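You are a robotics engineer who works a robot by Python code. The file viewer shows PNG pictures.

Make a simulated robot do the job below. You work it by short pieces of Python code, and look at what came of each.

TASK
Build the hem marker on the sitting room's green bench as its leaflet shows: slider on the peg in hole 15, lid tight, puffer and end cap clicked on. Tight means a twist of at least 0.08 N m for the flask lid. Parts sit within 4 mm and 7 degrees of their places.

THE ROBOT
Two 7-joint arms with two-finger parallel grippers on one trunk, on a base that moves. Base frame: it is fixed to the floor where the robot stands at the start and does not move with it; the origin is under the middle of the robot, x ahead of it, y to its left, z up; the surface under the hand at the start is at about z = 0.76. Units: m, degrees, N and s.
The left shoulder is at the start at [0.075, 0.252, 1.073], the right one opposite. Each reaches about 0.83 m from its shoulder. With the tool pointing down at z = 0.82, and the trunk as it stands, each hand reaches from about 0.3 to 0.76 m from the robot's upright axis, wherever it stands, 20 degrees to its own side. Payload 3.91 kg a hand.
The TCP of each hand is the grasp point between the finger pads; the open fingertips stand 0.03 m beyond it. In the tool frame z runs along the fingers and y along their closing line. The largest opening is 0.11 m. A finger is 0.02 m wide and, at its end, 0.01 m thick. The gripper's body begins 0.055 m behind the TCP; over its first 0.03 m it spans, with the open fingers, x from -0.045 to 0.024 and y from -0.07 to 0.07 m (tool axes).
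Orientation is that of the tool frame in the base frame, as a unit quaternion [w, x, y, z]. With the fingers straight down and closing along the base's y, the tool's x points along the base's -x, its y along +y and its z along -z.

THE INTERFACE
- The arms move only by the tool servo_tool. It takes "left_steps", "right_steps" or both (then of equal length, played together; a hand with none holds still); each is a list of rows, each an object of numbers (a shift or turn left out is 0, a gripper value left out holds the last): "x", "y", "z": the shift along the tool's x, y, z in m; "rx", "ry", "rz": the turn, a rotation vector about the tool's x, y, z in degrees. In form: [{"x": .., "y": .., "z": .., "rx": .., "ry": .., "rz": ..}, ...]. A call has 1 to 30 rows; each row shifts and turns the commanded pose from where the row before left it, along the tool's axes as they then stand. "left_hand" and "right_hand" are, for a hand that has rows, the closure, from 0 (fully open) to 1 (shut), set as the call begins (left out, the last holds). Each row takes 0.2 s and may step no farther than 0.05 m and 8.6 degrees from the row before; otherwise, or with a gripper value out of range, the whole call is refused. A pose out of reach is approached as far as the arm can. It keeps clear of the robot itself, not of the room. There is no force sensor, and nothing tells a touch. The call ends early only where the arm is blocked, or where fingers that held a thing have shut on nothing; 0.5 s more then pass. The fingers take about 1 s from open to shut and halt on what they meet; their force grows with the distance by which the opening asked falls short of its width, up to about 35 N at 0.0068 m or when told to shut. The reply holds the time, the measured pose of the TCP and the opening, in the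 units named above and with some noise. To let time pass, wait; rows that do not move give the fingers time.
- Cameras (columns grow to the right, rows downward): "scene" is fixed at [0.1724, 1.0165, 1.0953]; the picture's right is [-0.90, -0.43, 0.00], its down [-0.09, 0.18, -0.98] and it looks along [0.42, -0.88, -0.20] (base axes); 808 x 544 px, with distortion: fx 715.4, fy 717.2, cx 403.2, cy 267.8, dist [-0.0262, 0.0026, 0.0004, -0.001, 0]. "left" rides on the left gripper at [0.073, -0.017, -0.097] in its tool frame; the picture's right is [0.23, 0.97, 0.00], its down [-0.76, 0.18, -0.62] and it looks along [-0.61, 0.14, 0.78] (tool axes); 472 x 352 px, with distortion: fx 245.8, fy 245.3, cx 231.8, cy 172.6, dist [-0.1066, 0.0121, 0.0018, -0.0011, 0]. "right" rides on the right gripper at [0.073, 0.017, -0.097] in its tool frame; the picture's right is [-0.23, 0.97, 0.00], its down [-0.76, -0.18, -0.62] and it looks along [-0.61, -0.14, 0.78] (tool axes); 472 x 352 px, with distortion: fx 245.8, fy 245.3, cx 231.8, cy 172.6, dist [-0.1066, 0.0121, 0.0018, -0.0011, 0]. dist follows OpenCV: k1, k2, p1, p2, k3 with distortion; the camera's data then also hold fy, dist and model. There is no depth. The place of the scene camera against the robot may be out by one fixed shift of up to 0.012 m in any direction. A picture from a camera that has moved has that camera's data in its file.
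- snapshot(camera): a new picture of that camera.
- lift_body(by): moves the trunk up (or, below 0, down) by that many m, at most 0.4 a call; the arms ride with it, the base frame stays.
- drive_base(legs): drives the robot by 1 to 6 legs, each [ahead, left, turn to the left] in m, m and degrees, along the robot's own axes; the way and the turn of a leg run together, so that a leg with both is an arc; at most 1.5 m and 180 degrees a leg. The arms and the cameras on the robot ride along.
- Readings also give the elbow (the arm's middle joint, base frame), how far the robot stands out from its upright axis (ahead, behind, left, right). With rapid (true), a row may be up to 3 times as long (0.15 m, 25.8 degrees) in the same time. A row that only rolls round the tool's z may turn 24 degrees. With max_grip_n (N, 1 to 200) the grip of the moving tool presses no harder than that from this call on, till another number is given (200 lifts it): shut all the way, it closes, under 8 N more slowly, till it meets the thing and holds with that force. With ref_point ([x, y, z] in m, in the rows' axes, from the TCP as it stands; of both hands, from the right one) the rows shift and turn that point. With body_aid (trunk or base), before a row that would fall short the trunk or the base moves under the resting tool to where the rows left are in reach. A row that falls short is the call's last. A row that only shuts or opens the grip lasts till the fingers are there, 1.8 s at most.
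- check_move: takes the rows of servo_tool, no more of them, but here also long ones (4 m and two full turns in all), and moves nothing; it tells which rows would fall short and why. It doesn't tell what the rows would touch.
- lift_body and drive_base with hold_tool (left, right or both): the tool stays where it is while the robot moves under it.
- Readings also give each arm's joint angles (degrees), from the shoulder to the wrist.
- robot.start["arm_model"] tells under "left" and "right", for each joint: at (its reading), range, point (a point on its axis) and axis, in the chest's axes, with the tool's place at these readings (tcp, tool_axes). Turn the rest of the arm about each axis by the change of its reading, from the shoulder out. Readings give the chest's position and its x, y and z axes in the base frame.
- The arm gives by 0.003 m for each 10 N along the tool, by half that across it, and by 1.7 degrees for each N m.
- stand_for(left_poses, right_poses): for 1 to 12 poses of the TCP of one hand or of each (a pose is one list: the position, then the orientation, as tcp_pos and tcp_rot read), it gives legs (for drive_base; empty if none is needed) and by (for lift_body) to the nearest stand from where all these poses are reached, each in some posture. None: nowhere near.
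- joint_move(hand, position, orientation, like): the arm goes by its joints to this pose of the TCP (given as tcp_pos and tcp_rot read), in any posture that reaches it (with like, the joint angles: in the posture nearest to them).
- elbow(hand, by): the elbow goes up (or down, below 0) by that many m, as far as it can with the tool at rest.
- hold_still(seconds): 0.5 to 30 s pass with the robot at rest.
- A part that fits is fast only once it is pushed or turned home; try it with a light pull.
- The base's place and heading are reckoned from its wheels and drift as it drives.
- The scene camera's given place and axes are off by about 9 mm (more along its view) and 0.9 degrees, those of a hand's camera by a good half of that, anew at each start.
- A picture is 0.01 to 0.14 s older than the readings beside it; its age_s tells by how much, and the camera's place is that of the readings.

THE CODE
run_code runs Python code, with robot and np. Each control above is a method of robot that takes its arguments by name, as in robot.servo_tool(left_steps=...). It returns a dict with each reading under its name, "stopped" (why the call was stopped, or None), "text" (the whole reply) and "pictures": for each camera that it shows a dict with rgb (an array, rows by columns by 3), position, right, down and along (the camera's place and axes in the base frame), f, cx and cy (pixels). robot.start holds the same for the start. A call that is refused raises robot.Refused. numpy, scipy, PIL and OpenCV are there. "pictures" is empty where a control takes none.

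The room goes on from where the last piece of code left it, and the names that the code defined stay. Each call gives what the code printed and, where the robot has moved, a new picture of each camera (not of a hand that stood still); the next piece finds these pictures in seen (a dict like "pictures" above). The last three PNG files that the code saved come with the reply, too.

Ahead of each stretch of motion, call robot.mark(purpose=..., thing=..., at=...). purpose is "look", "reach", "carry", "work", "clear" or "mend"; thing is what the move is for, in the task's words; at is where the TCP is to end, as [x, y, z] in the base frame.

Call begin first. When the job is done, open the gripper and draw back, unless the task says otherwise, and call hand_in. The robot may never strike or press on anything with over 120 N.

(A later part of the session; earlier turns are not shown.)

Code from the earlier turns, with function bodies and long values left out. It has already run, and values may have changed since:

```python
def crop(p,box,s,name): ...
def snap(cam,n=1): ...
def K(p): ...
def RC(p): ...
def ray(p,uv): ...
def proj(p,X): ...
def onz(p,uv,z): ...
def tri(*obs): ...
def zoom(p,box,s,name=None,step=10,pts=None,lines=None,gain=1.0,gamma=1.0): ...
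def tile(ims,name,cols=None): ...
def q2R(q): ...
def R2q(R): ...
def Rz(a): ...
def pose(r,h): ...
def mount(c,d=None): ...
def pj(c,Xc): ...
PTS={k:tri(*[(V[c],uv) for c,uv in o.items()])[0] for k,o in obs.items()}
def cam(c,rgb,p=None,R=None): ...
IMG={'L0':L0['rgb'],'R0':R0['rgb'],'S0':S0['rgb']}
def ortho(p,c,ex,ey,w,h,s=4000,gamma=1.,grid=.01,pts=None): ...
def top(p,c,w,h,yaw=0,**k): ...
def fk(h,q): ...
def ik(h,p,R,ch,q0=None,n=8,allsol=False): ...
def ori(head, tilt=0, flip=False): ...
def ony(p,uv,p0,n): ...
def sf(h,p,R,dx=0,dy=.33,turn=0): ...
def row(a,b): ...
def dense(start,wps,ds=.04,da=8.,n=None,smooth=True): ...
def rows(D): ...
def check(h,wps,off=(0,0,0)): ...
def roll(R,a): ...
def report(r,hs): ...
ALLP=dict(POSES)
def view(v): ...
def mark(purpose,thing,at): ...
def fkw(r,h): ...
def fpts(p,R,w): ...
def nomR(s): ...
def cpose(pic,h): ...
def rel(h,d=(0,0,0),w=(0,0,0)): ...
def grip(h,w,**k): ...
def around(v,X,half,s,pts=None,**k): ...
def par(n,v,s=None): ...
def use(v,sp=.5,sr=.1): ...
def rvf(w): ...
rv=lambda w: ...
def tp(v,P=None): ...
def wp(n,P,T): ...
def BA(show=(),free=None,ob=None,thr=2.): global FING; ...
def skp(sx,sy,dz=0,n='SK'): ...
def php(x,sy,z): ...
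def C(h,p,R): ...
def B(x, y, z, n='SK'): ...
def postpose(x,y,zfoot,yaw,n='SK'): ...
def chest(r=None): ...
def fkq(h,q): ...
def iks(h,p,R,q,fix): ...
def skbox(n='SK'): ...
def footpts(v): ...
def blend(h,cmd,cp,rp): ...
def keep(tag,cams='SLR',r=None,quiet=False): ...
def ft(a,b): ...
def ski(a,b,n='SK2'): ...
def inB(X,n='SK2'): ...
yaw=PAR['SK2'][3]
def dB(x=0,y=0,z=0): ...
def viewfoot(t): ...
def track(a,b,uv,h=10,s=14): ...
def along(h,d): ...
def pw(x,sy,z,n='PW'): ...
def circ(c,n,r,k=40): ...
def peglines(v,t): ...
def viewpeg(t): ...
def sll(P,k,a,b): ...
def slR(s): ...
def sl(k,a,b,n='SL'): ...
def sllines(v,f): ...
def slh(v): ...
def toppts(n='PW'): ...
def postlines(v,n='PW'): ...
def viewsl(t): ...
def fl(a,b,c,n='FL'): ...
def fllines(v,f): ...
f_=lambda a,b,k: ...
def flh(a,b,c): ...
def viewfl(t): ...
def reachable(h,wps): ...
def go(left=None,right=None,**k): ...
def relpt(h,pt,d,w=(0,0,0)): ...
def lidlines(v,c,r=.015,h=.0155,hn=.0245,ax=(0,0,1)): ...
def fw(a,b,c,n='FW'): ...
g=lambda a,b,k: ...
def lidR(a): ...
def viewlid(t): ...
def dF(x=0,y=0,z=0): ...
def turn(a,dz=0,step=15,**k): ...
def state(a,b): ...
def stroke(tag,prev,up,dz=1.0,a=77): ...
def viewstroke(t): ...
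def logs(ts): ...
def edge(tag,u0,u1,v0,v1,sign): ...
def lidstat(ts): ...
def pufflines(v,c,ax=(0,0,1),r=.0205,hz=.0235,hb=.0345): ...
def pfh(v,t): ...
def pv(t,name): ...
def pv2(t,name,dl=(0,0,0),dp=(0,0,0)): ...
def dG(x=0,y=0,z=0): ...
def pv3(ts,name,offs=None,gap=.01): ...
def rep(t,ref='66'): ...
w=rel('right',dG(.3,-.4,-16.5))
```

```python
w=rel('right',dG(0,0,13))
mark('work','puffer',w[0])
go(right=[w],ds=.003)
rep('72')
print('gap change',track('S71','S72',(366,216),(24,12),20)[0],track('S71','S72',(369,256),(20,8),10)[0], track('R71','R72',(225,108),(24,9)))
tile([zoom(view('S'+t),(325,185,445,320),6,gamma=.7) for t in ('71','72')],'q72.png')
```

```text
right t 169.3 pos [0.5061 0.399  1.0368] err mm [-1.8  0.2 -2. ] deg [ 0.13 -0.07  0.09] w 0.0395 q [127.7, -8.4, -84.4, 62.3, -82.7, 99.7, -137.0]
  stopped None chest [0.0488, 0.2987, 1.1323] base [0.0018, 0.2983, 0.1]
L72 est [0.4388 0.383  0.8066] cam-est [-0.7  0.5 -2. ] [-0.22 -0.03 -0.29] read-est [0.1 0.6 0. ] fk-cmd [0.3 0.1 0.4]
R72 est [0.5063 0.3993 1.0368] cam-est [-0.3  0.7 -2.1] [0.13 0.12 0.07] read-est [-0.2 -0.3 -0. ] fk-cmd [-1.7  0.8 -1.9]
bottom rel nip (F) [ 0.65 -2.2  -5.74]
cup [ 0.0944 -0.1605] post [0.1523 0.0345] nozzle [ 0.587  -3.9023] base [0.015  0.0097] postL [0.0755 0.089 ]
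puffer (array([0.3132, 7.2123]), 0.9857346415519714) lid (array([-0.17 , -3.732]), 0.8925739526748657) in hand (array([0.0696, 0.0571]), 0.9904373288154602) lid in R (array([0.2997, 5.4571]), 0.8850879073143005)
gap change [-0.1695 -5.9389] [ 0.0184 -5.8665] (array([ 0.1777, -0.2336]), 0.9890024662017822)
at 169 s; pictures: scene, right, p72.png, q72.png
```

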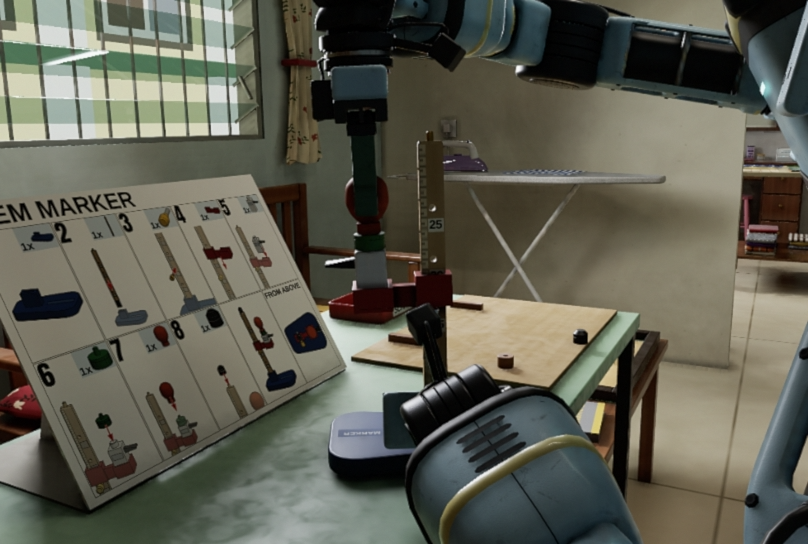

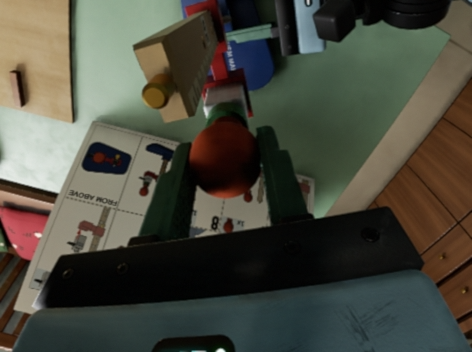

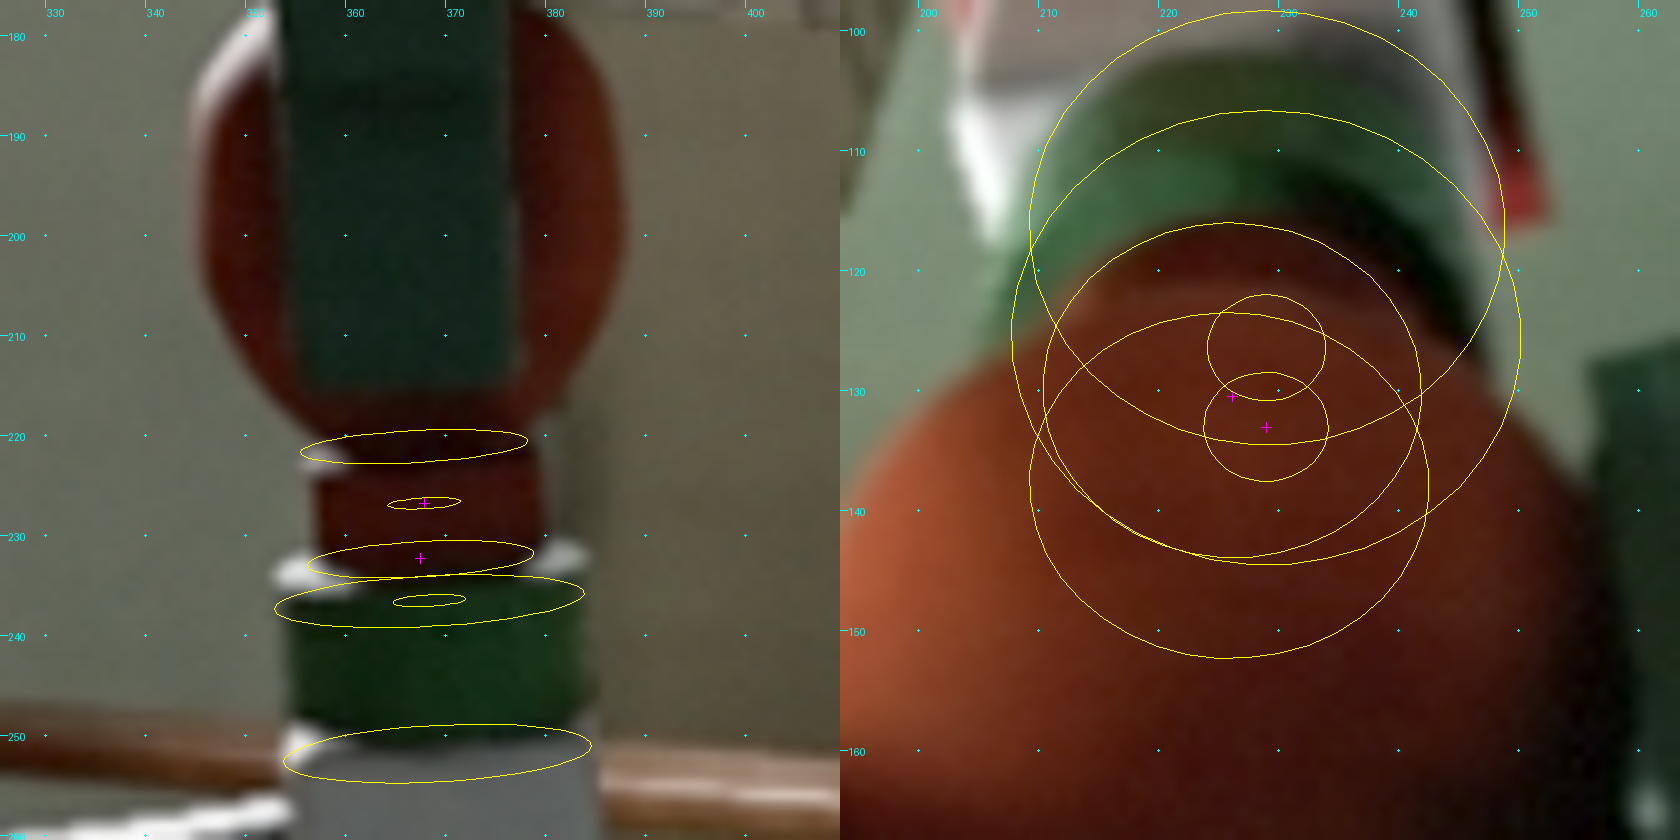

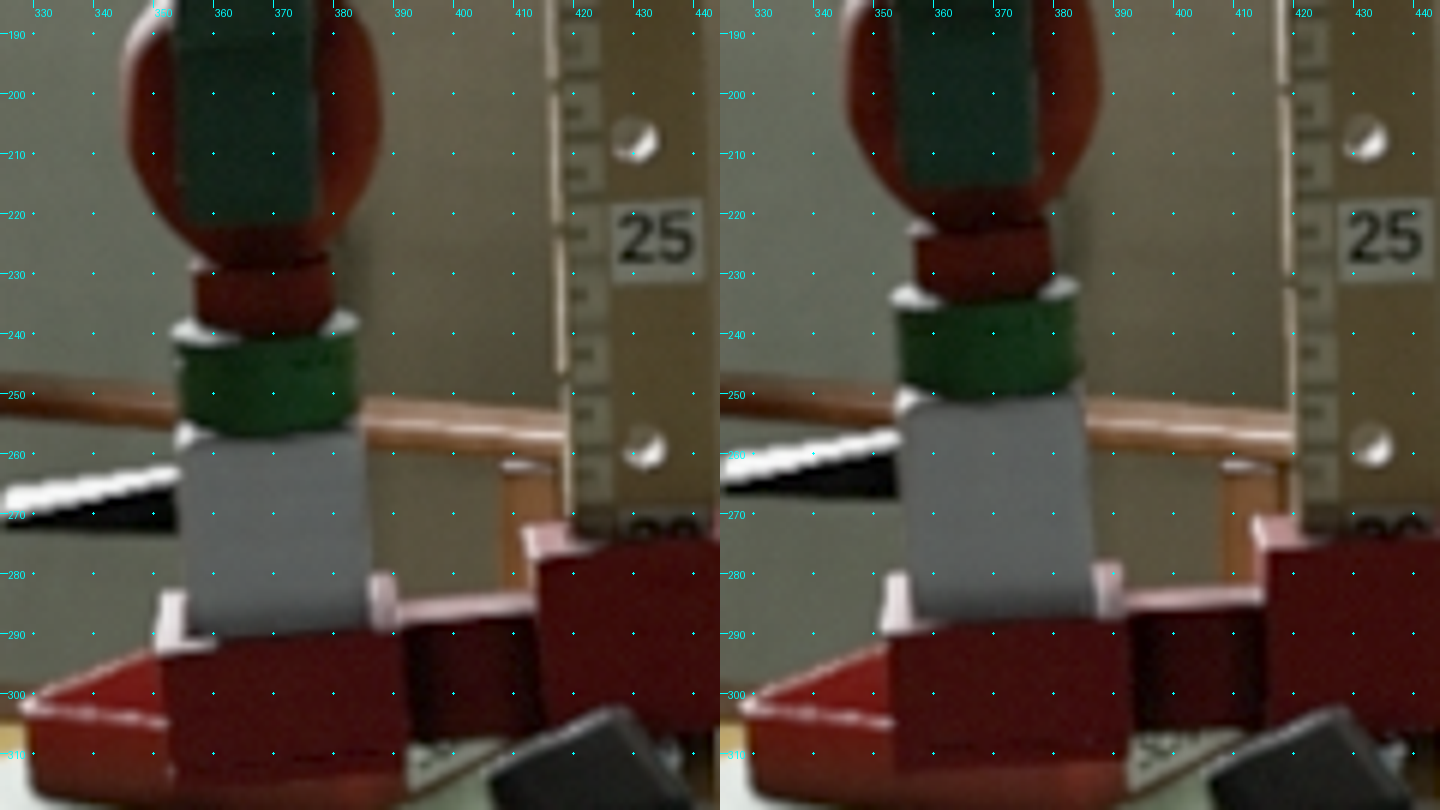

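```python
w=rel('right',dG(0,0,-4.6))
mark('work','puffer',w[0])
go(right=[w],ds=.0025)
mark('clear','puffer',w[0])
grip('right',.058)
keep('73');state('66','73')
cap=PTS['cap'].copy()
vs=[]
for k in IMG:
    try:
        if k[0] in 'LR' and k in ALLP:
            p=view(k);uv=proj(p,cap)[0];d=(cap-p['position'])@p['along']
            if 20<uv[0]<450 and 20<uv[1]<230 and 0<d<.45 and np.linalg.norm(cap-p['position'])<d*1.5: vs.append((round(float(d),3),k,uv.round()))
    except Exception as e: pass
print(sorted(vs,key=lambda a:a[0])[:25])
```

```text
right t 169.9 pos [0.5063 0.3997 1.0328] err mm [-1.5  1.  -1.4] deg [ 0.13 -0.07  0.09] w 0.0395 q [127.4, -8.3, -84.6, 62.5, -82.9, 99.4, -136.9]
  stopped None chest [0.0487, 0.2987, 1.1323] base [0.0019, 0.2983, 0.1]
right t 170.5 pos [0.5053 0.399  1.0312] err mm [-2.5  0.3 -3. ] deg [ 0.02 -0.1   0.09] w 0.058 q [127.3, -8.3, -84.7, 62.6, -83.0, 99.3, -136.8]
  stopped None chest [0.0487, 0.2987, 1.1323] base [0.0019, 0.2983, 0.1]
L73 est [0.4388 0.383  0.8066] cam-est [-0.7  0.5 -2. ] [-0.22 -0.03 -0.3 ] read-est [0.1 0.6 0. ] fk-cmd [0.2 0.1 0.5]
R73 est [0.5062 0.3992 1.0322] cam-est [-0.4  0.3 -2.7] [0.03 0.11 0.12] read-est [-0.9 -0.2 -1. ] fk-cmd [-1.3  0.8 -1.9]
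cup [-0.0355  0.0177] post [-0.0262  0.0115] nozzle [0.3082 0.1474] base [0.0155 0.0101] postL [-0.0392  0.049 ]
[(0.214, 'R14', array([ 44., 140.])), (0.239, 'R1', array([ 25., 223.])), (0.332, 'R4', array([326., 171.])), (0.353, 'L11', array([393.,  23.])), (0.353, 'L13', array([394.,  23.])), (0.354, 'L8', array([393.,  23.])), (0.354, 'L9', array([393.,  23.])), (0.354, 'L10', array([393.,  23.])), (0.354, 'L12', array([393.,  23.])), (0.354, 'L14', array([393.,  23.])), (0.354, 'L17', array([393.,  23.])), (0.354, 'L18', array([393.,  23.])), (0.354, 'L19', array([393.,  23.])), (0.354, 'L20', array([393.,  23.])), (0.354, 'L21', array([393.,  23.])), (0.354, 'L22', array([393.,  23.])), (0.354, 'L23', array([393.,  23.])), (0.354, 'L24', array([393.,  23.])), (0.354, 'L25', array([393.,  23.])), (0.354, 'L28', array([393.,  23.])), (0.354, 'L29', array([393.,  23.])), (0.354, 'L30', array([393.,  23.])), (0.354, 'L32', array([393.,  23.])), (0.354, 'L33', array([393.,  23.])), (0.354, 'L34', array([393.,  23.]))]
at 171 s; pictures: scene, right
```

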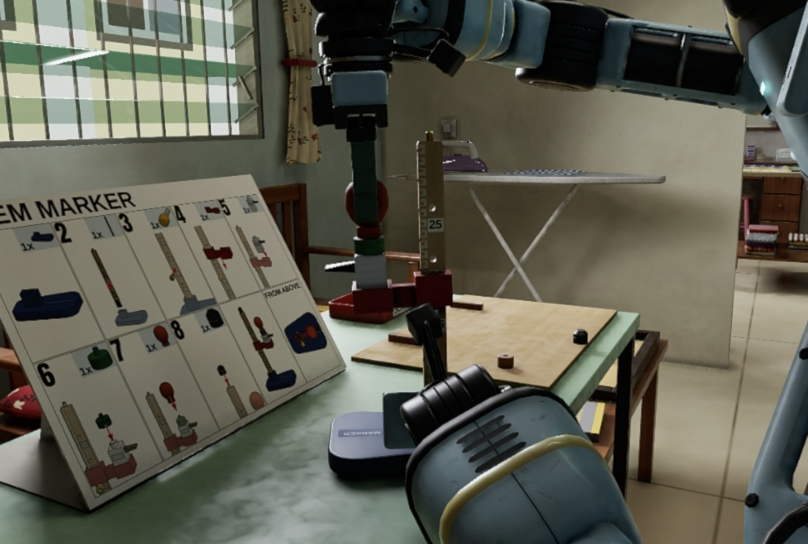

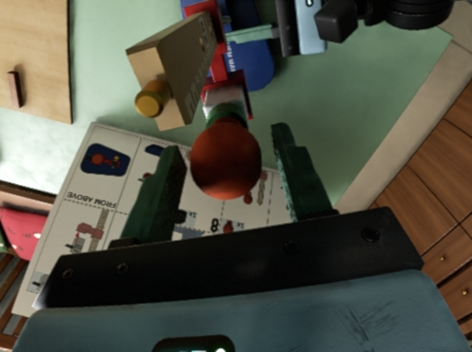

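```python
def caplines(v,c,ax=(0,0,1),r=.011,h=.012,ht=.0195,rt=.006):
    ax=np.array(ax,float);return [proj(view(v),circ(c+ax*z,ax,rr)) for z,rr in ((0,r),(h,r),(ht,rt))]
cb=np.array([cap[0],cap[1],.7665])
tile([around(v,cap-[0,0,.008],h,int(200/h),lines=caplines(v,cb) if l else None,gamma=.55) for l in (0,1) for v,h in (('S73',14),('R14',25),('R4',16),('L73',16))],'c1.png',4)
print(tri((view('S73'),(429.3,131.5)),(view('R65'),(173.8,71.3))),tri((view('S73'),(429.3,131.5)),(view('R73'),(148,105.5))))
stud=tri((view('S73'),(429.3,131.5)),(view('R65'),(173.8,71.3)))[0]
tile([around(v,stud,h,int(250/h),pts=[stud],gamma=.8) for v,h in (('S73',20),('R65',35),('R73',40))],'c2.png',3)
zoom(view('S73'),(160,295,290,420),7,name='c3.png',gamma=.6)
```

```text
(array([0.4514, 0.3682, 1.0811]), [array([-0.5, -0.1]), array([-0.3, -1.5])]) (array([0.4516, 0.3677, 1.0812]), [array([-0.5, -0.2]), array([-0.5, -2.2])])
at 171 s; pictures: c1.png, c2.png, c3.png
```

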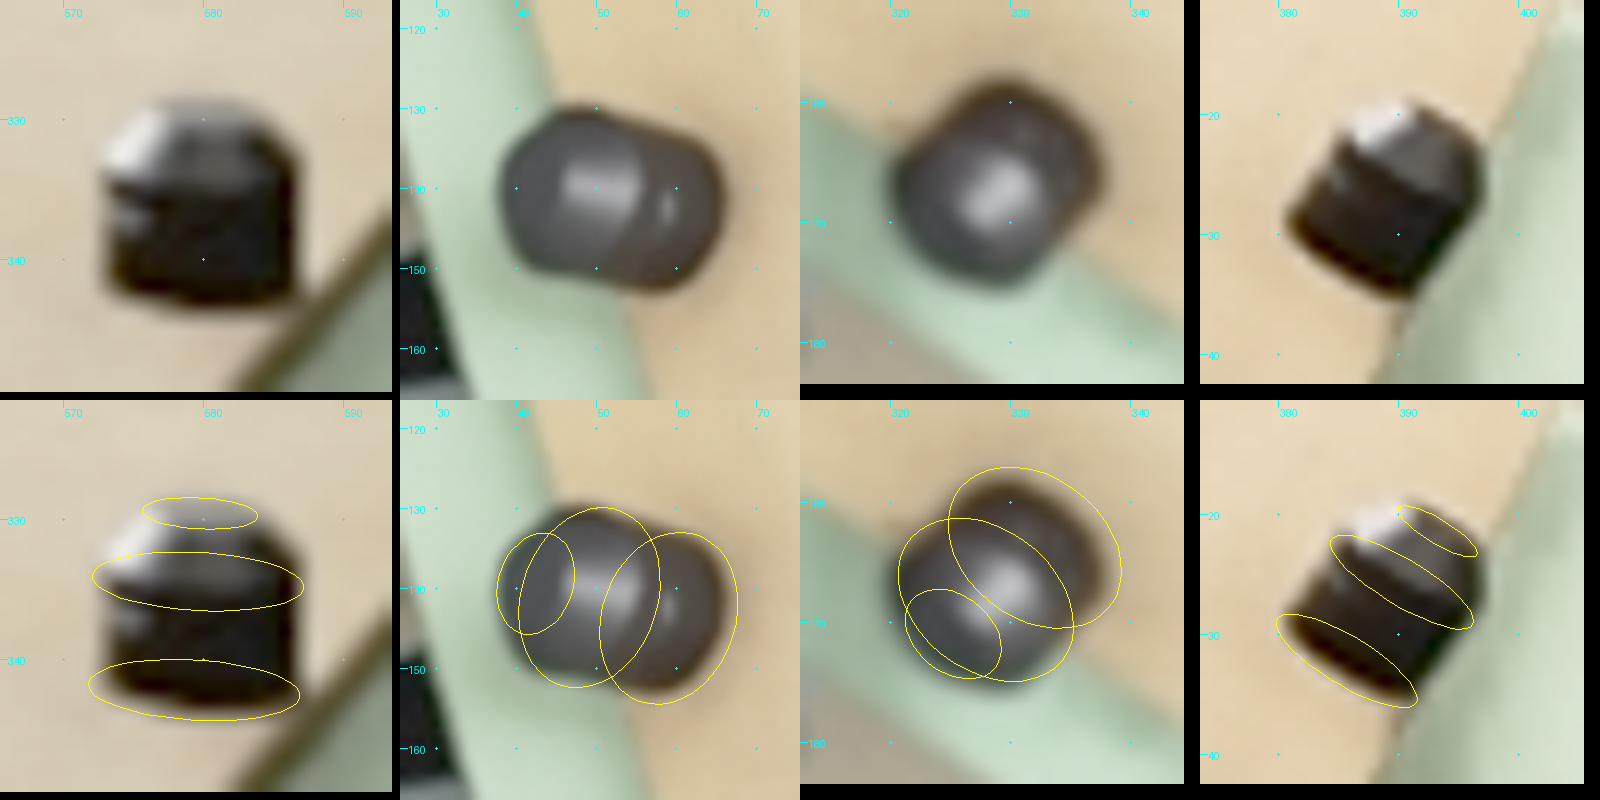

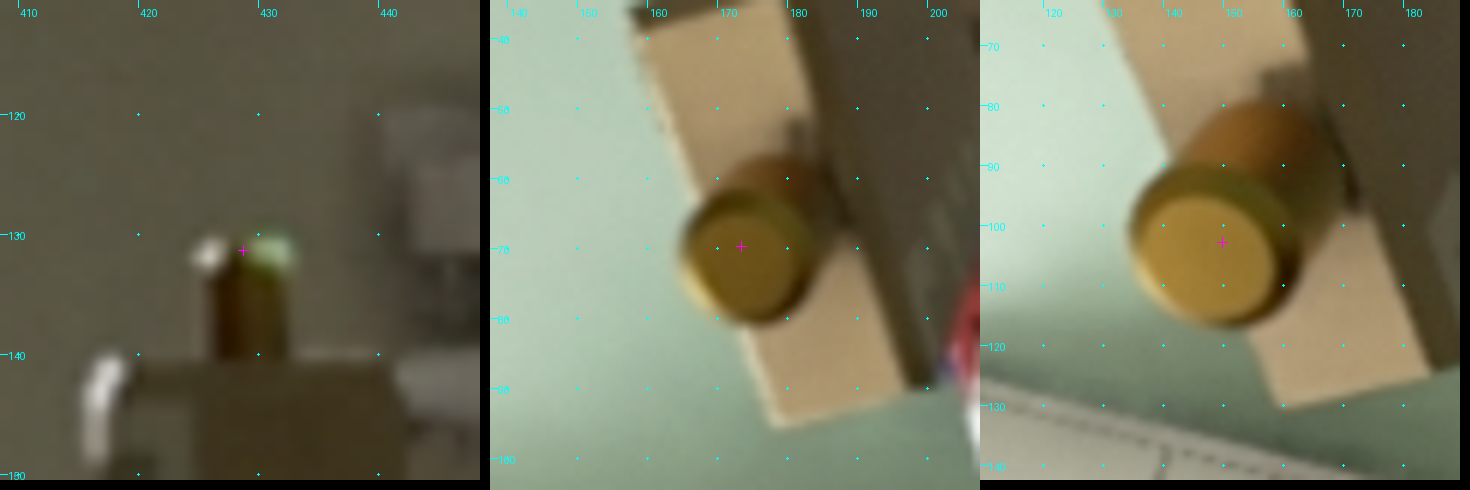

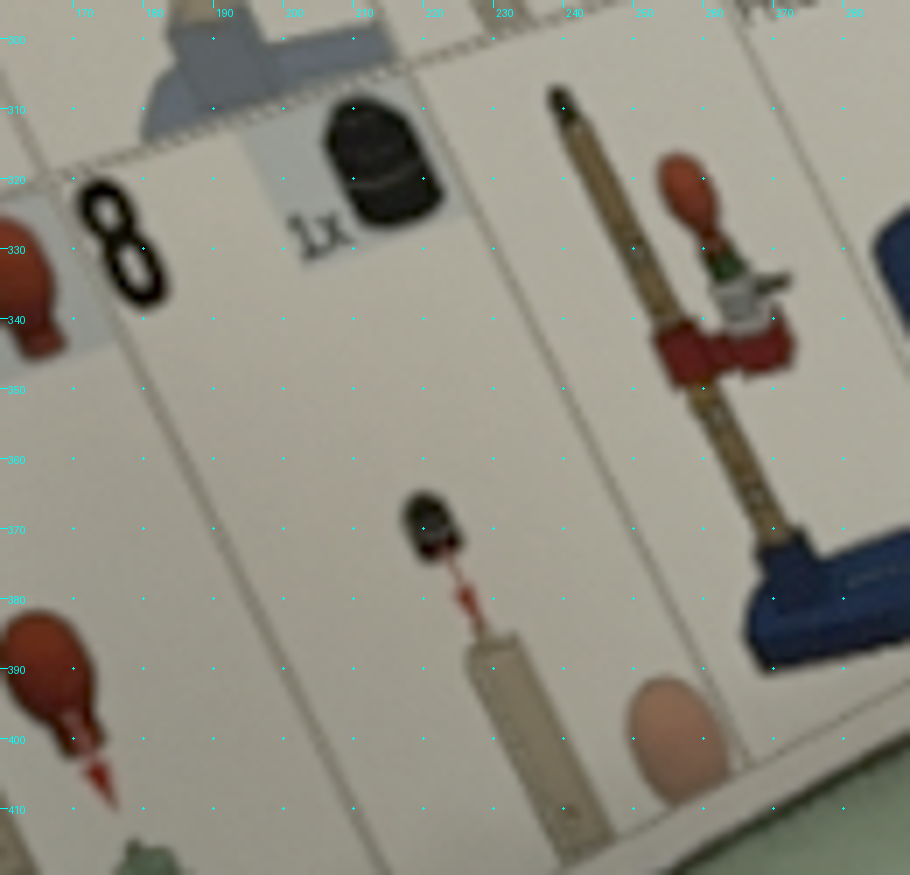

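```python
stud=tri((view('S73'),(428.8,130.6)),(view('R65'),(173,72.2)),(view('R73'),(147,105.5)));print(stud);stud=stud[0];print(inB(stud))
cb=np.array([.3849,-.035,.7665]);CB=np.array([0,0,.0335])
RP=Rz(yaw)@rv([-.15,1.,0])
for hg in (0,-15,10):
  Rg=ori(hg,0);pg=cb+[0,0,CB[2]]
  w1=[rel('right',dG(0,0,52)),(np.array([.515,.30,1.095]),ori(22,0)),(np.array([.44,.08,1.0]),ori(hg*.7+7,0)),C('right',pg+[0,0,.075],Rg),C('right',pg+[0,0,.035],Rg)]
  print(hg,reachable('right',w1+[C('right',pg,Rg)]))
for a in (0,-15,-29,15):
    Rs=RP@ori(a,0);t=stud+[0,0,.02+CB[2]]
    print(a,reachable('right',[rel('right',dG(0,0,60)),C('right',t,Rs),C('right',t-[0,0,.045],Rs)]))
```

```text
(array([0.4518, 0.368 , 1.0819]), [array([-0.3, -0.1]), array([-0.8, -0.9]), array([ 0.9, -0. ])])
[  5.32   0.7  267.75]
0 (True, 'every row is in reach')
-15 (True, 'every row is in reach')
10 (True, 'every row is in reach')
0 (True, 'every row is in reach')
-15 (True, 'every row is in reach')
-29 (True, 'every row is in reach')
15 (True, 'every row is in reach')
at 171 s; pictures: scene
```

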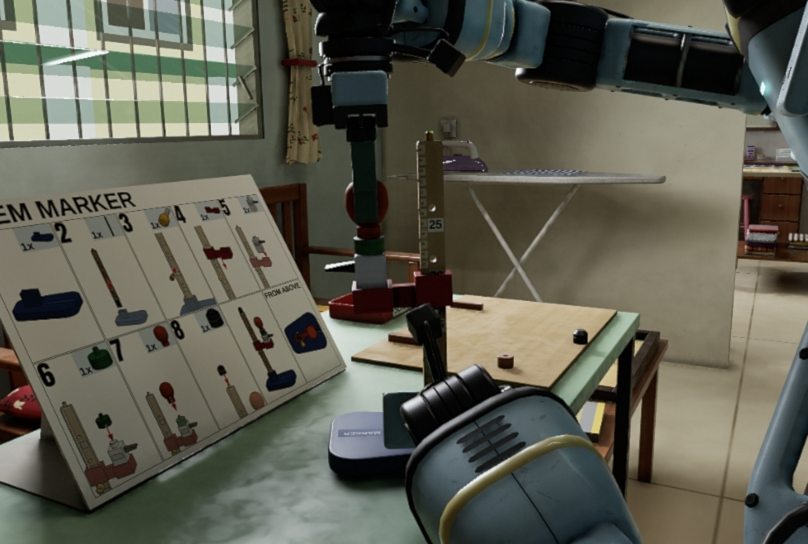

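```python
Rg=ori(0,0);pg=cb+[0,0,CB[2]]
mark('reach','end cap',pg)
go(right=[rel('right',dG(0,0,45)),rel('right',dG(2,-8,66)),(np.array([.53,.30,1.10]),ori(22,0)),(np.array([.44,.08,1.0]),ori(7,0)),C('right',pg+[0,0,.075],Rg),C('right',pg+[0,0,.03],Rg)])
keep('74','SLR');state('73','74')
kw=dict(r=.0098,h=.0135,ht=.019,rt=.0058)
tile([around(v,cb+[0,0,.012],h,int(300/h),lines=caplines(v,cb,**kw) if l else None,gamma=.55) for l in (0,1) for v,h in (('S74',25),('R74',30))],'c74.png',2)
```

```text
right t 174.4 pos [ 0.3847 -0.0343  0.8262] err mm [-1.7  0.3 -5.6] deg [0.35 0.01 0.14] w 0.058 q [106.1, 72.9, -97.2, 125.7, -103.8, 76.9, -125.5]
  stopped None chest [0.0488, 0.2988, 1.1319] base [0.0019, 0.2984, 0.1]
L74 est [0.4388 0.383  0.8066] cam-est [-0.8  0.5 -2. ] [-0.22 -0.03 -0.32] read-est [0.  0.7 0. ] fk-cmd [-0.2 -0.2  0.5]
R74 est [ 0.3848 -0.0341  0.8298] cam-est [ 0.1 -0.6 -4.7] [0.33 0.14 0.17] read-est [-0.1 -0.2 -3.6] fk-cmd [-1.1 -1.  -4.9]
cup [0.0336 0.0561] post [0.0245 0.0056] nozzle [-0.0458 -0.0221] base [0.0321 0.01  ] postL [-0.0867 -0.0621]
at 174 s; pictures: scene, right, c74.png
```

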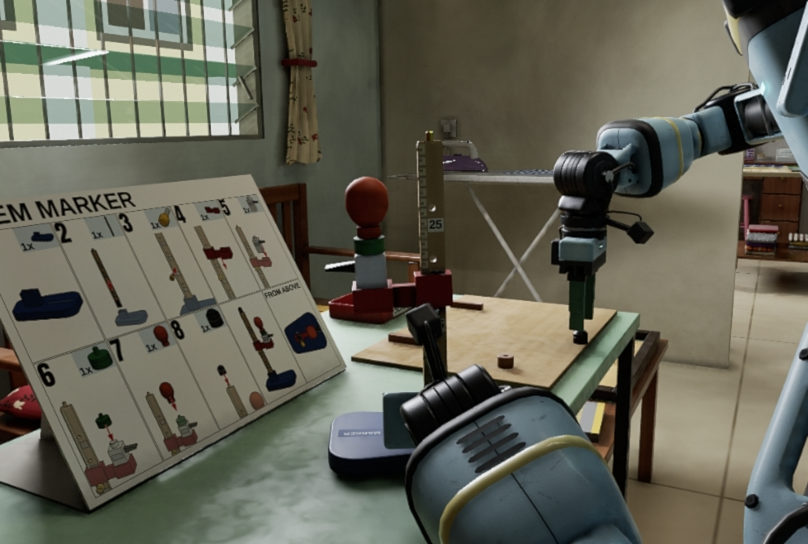

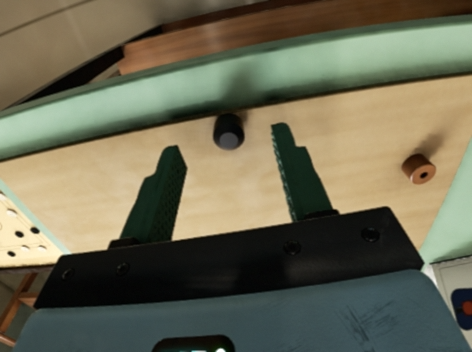

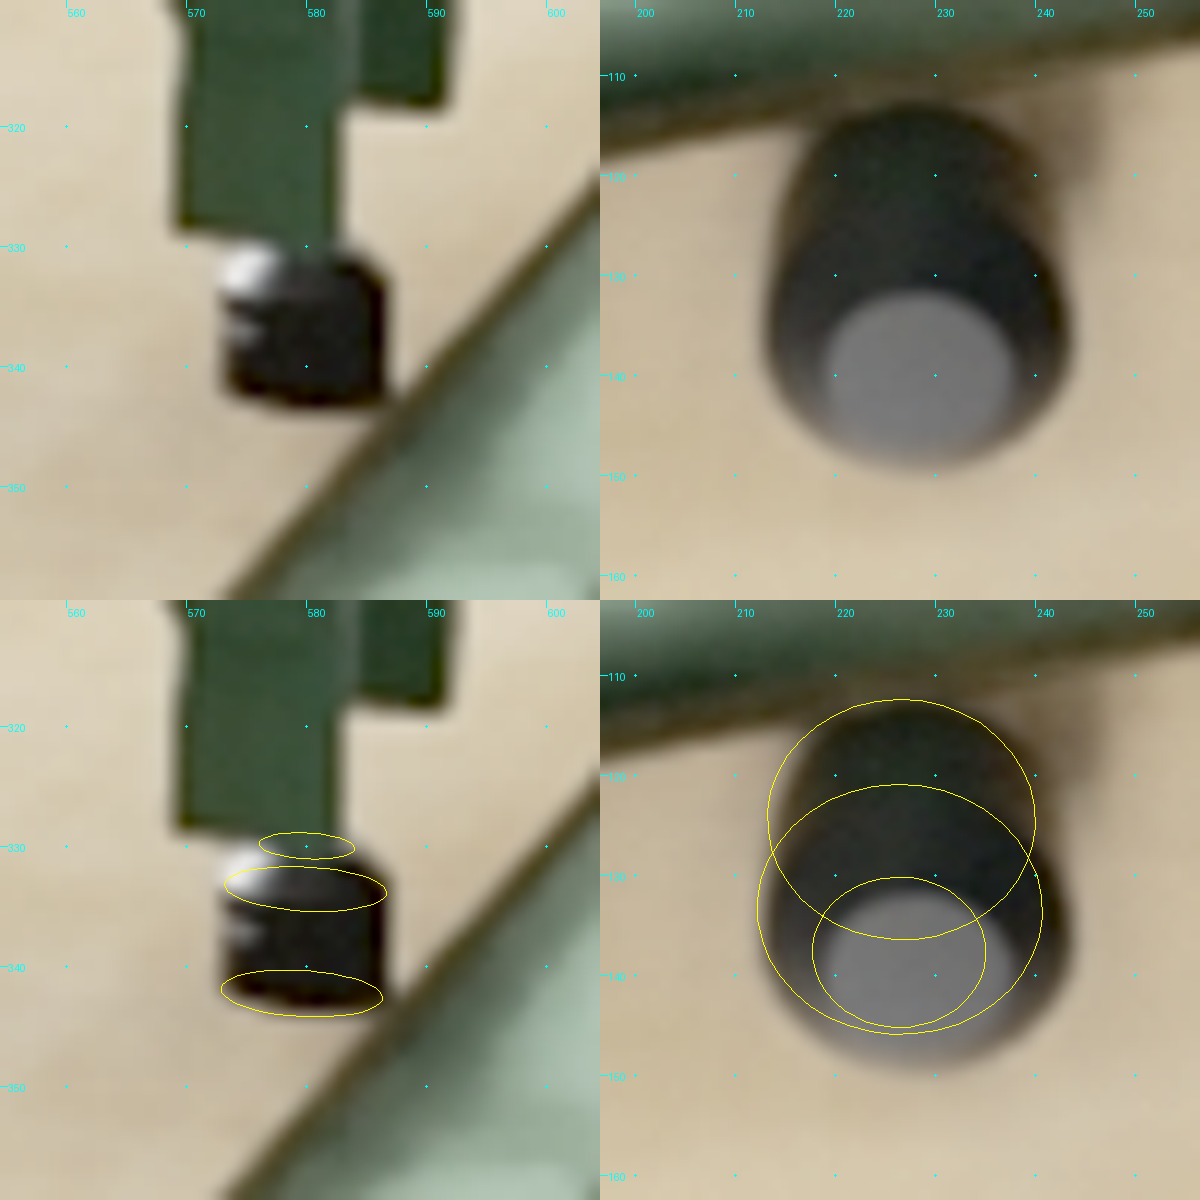

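```python
print(tp('R74')[0])
def capt(t,ct,name,w=None,rr=.0098,extra=None):
    # cap given in tool frame
    p,R=tp('R'+t);c=p+R@np.array(ct)*1e-3;ax=-R[:,2]
    L=[proj(view('R'+t),circ(c+ax*z,ax,r)) for z,r in ((0,rr),(.011,.0103),(.0145,.0103),(.0195,.0062))]
    return around('R'+t,c+ax*.008,32,10,lines=L,gamma=.55,name=name)
p,R=tp('R74');print(R.T@(cb-p)*1e3)
ims=[capt('74',c,None) for c in ((0,1.,59),(-1,1.,61))]
for dz in (0,-.002):
    ims.append(around('S74',cb+[0,0,.025],20,16,pts=fpts(p+[0,0,dz],R,.058),gamma=.7))
tile(ims,'c74b.png',2)
```

```text
[ 0.3849 -0.0353  0.8271]
[-0.0925  0.0061 60.6046]
at 174 s; pictures: c74b.png
```

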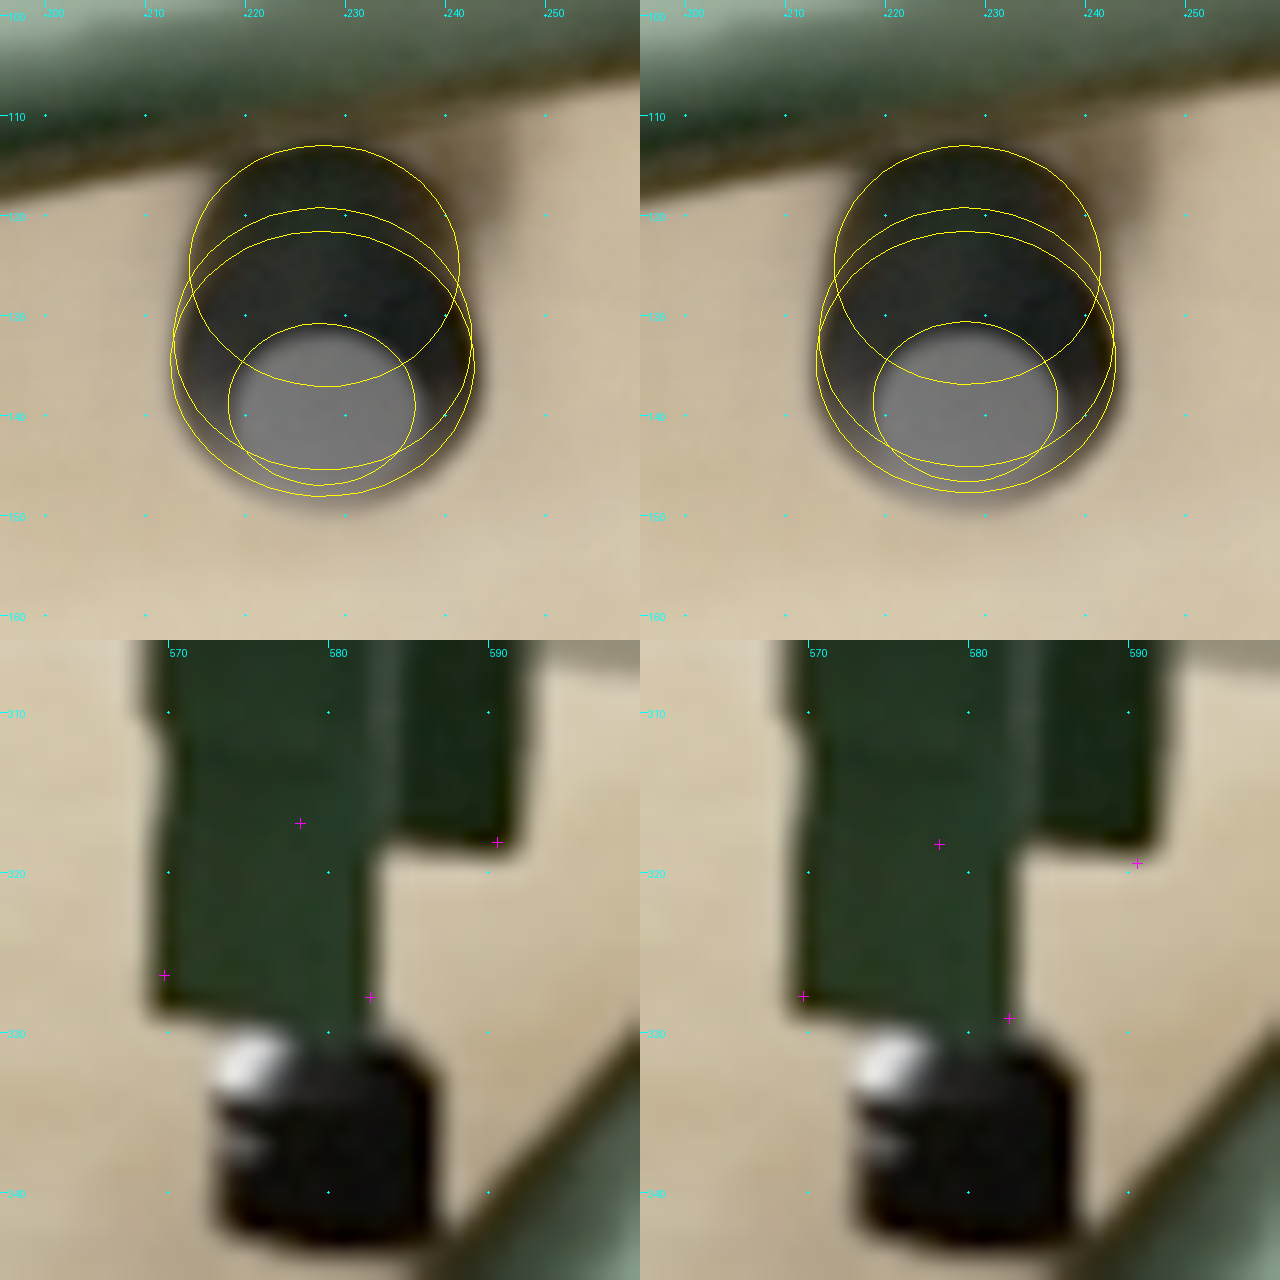

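```python
w=rel('right',(.0003,.0014,-.0255))
mark('reach','end cap',w[0])
go(right=[w],rw=.034,ds=.007)
keep('75','SR')
p,R=tp('R75');print(R.T@(cb-p)*1e3)
tile([capt('75',(0,0,33.8),None),around('S75',cb+[0,0,.015],20,16,pts=fpts(p,R,.034),gamma=.7)],'c75.png')
```

```text
right t 175.6 pos [ 0.3868 -0.0345  0.8024] err mm [ 0.1 -1.3 -3.9] deg [-0.11  0.01  0.37] w 0.0338 q [105.6, 71.1, -101.0, 124.0, -106.7, 73.7, -124.4]
  stopped None chest [0.0487, 0.2987, 1.1321] base [0.0019, 0.2983, 0.1]
R75 est [ 0.3851 -0.0327  0.8043] cam-est [ 0.8 -0.1 -3.5] [-0.15 -0.04  0.2 ] read-est [ 1.7 -1.8 -1.9] fk-cmd [-0.3 -0.2 -3.1]
[ 1.1668 -0.6642 36.1115]
at 176 s; pictures: scene, right, c75.png
```

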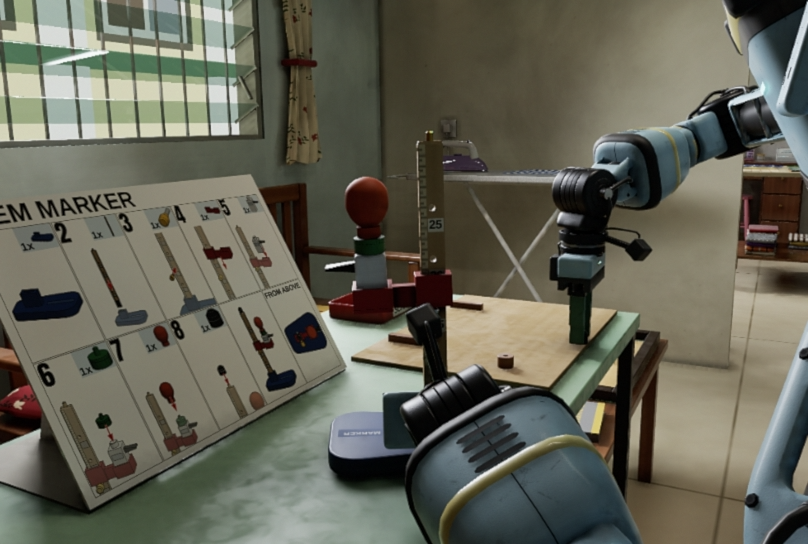

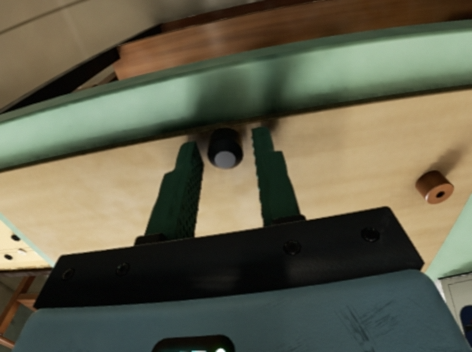

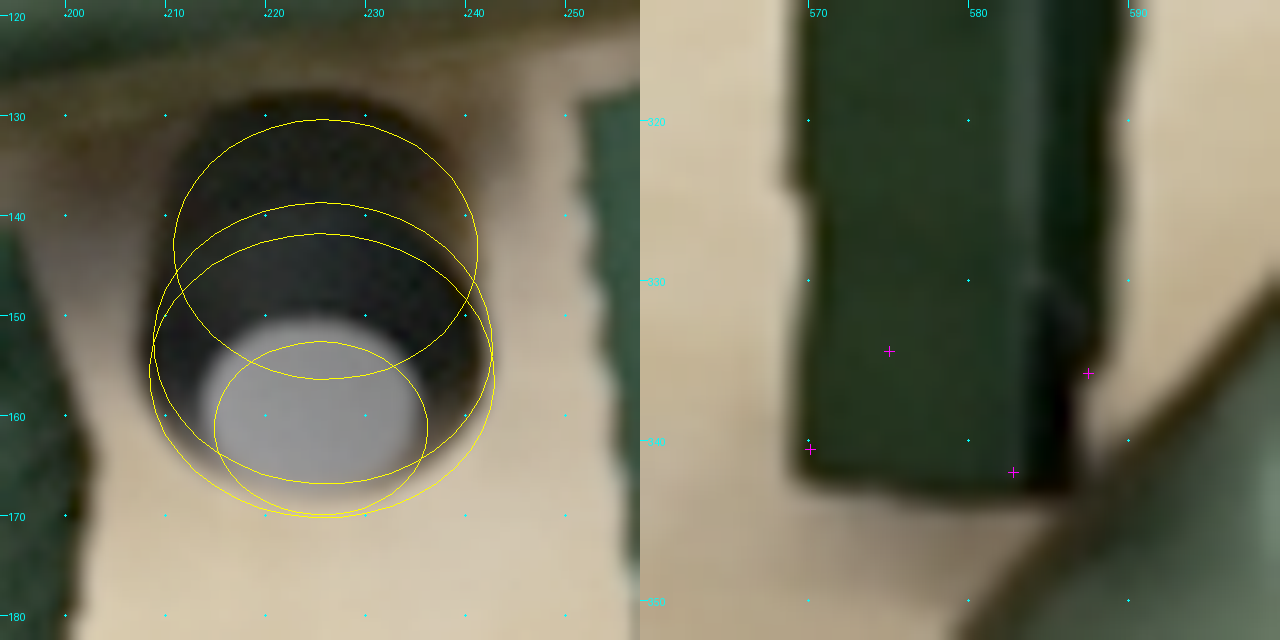

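```python
w=rel('right',(-.0011,-.0006,-.0018))
mark('reach','end cap',w[0])
go(right=[w],rw=.028)
grip('right',0,max_grip_n=34)
keep('76','SR')
p,R=tp('R76');print(R.T@(cb-p)*1e3)
tile([capt('76',(0,0,33.6),None),around('S76',cb+[0,0,.015],20,16,pts=fpts(p,R,.02),gamma=.7)],'c76.png')
```

```text
right t 176.4 pos [ 0.3864 -0.0329  0.8014] err mm [ 0.8  0.9 -3.1] deg [-0.11  0.01  0.37] w 0.0279 q [105.4, 71.2, -101.1, 124.1, -107.0, 73.5, -124.3]
  stopped None chest [0.0487, 0.2987, 1.1321] base [0.0019, 0.2983, 0.1]
right t 177.0 pos [ 0.3864 -0.0329  0.8014] err mm [ 0.8  0.9 -3.1] deg [-0.11  0.01  0.37] w 0.0207 q [105.3, 71.2, -101.1, 124.1, -107.0, 73.5, -124.3]
  stopped None chest [0.0487, 0.2987, 1.1321] base [0.0019, 0.2983, 0.1]
R76 est [ 0.384  -0.0333  0.8025] cam-est [ 0.8  1.  -2.4] [-0.07 -0.06  0.16] read-est [ 2.4  0.4 -1.1] fk-cmd [-0.8  0.1 -3.3]
[ 0.3209 -1.2366 34.9752]
at 177 s; pictures: scene, right, c76.png
```

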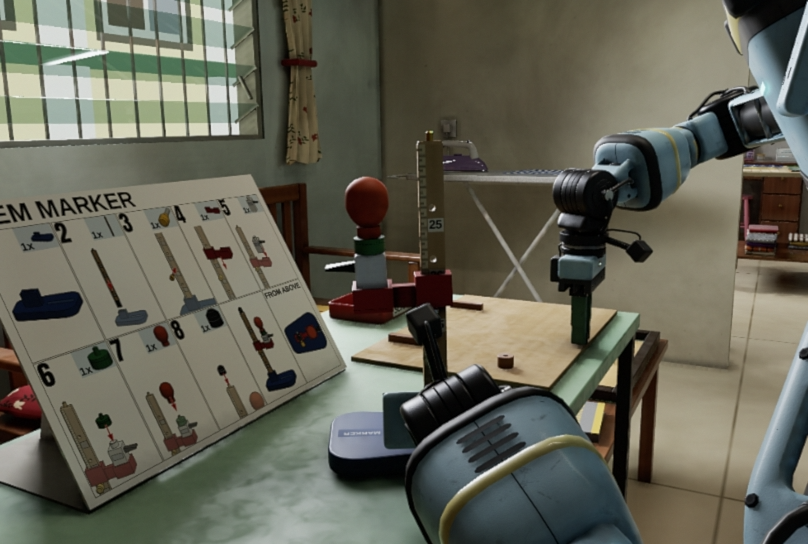

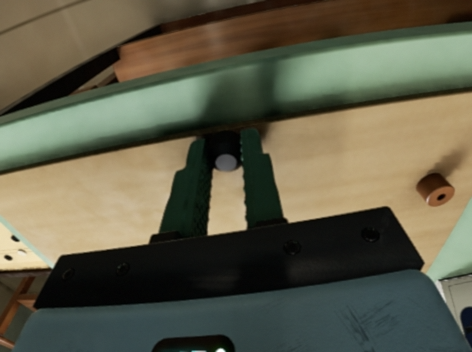

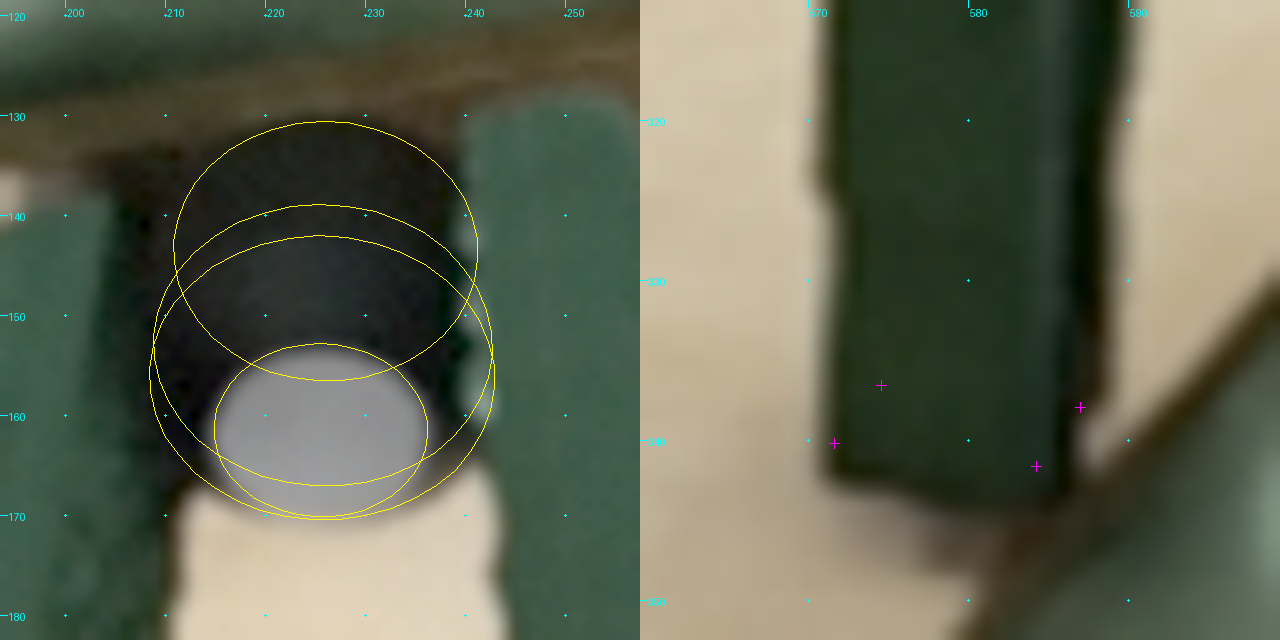

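```python
Rs=RP@ori(0,0);t=stud+RP[:,2]*(.016+CB[2])
mark('carry','end cap',t)
go(right=[rel('right',(0,0,.05)),(np.array([.42,.07,1.02]),ori(8,0)),(np.array([.455,.27,1.135]),ori(22,0)),C('right',t+[0,0,.006],Rs),C('right',t,Rs)])
def sv(t,name,ds=(0,0,0),ct=(0,0,33.5)):
    p,R=tp('R'+t);c=p+R@np.array(ct)*1e-3;ax=-R[:,2];s=stud+RP@np.array(ds)*1e-3
    print('cap bottom rel stud',(RP.T@(c-s)*1e3).round(2))
    ims=[]
    for l in (0,1):
      for v,h,sc in (('S'+t,(32,25),13),('R'+t,(32,25),13)):
        L=[proj(view(v),circ(c+ax*z,ax,r)) for z,r in ((0,.0098),)]+[proj(view(v),circ(s-RP[:,2]*z,RP[:,2],r)) for z,r in ((0,.0028),(.01,.0035))]
        ims.append(around(v,(s+c)/2,h,sc,lines=L if l else None,pts=[s,c] if l else None,gamma=.7))
    tile(ims,name,2)
keep('77');sv('77','s77.png');state('74','77')
```

```text
right t 180.5 pos [0.4515 0.3694 1.1297] err mm [-2.5  0.4 -3.5] deg [-0.19  0.06  0.23] w 0.0207 q [140.5, -0.9, -83.7, 75.4, -68.8, 101.7, -129.2]
  stopped None chest [0.0488, 0.2985, 1.1319] base [0.0019, 0.2983, 0.1]
L77 est [0.4388 0.383  0.8066] cam-est [-0.7  0.4 -2. ] [-0.21 -0.03 -0.31] read-est [0.  0.6 0. ] fk-cmd [-0.2 -0.5  0.5]
R77 est [0.4524 0.3695 1.1312] cam-est [-1.5  0.7 -4. ] [-0.05  0.03  0.23] read-est [-0.9 -0.1 -1.5] fk-cmd [-2.1  0.  -2.6]
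cap bottom rel stud [-0.63  0.57 14.06]
cup [ 0.0268 -0.1032] post [-0.0138 -0.0097] nozzle [-0.0898 -0.0323] base [0.0233 0.0113] postL [0.0045 0.0658]
at 180 s; pictures: scene, right, s77.png
```

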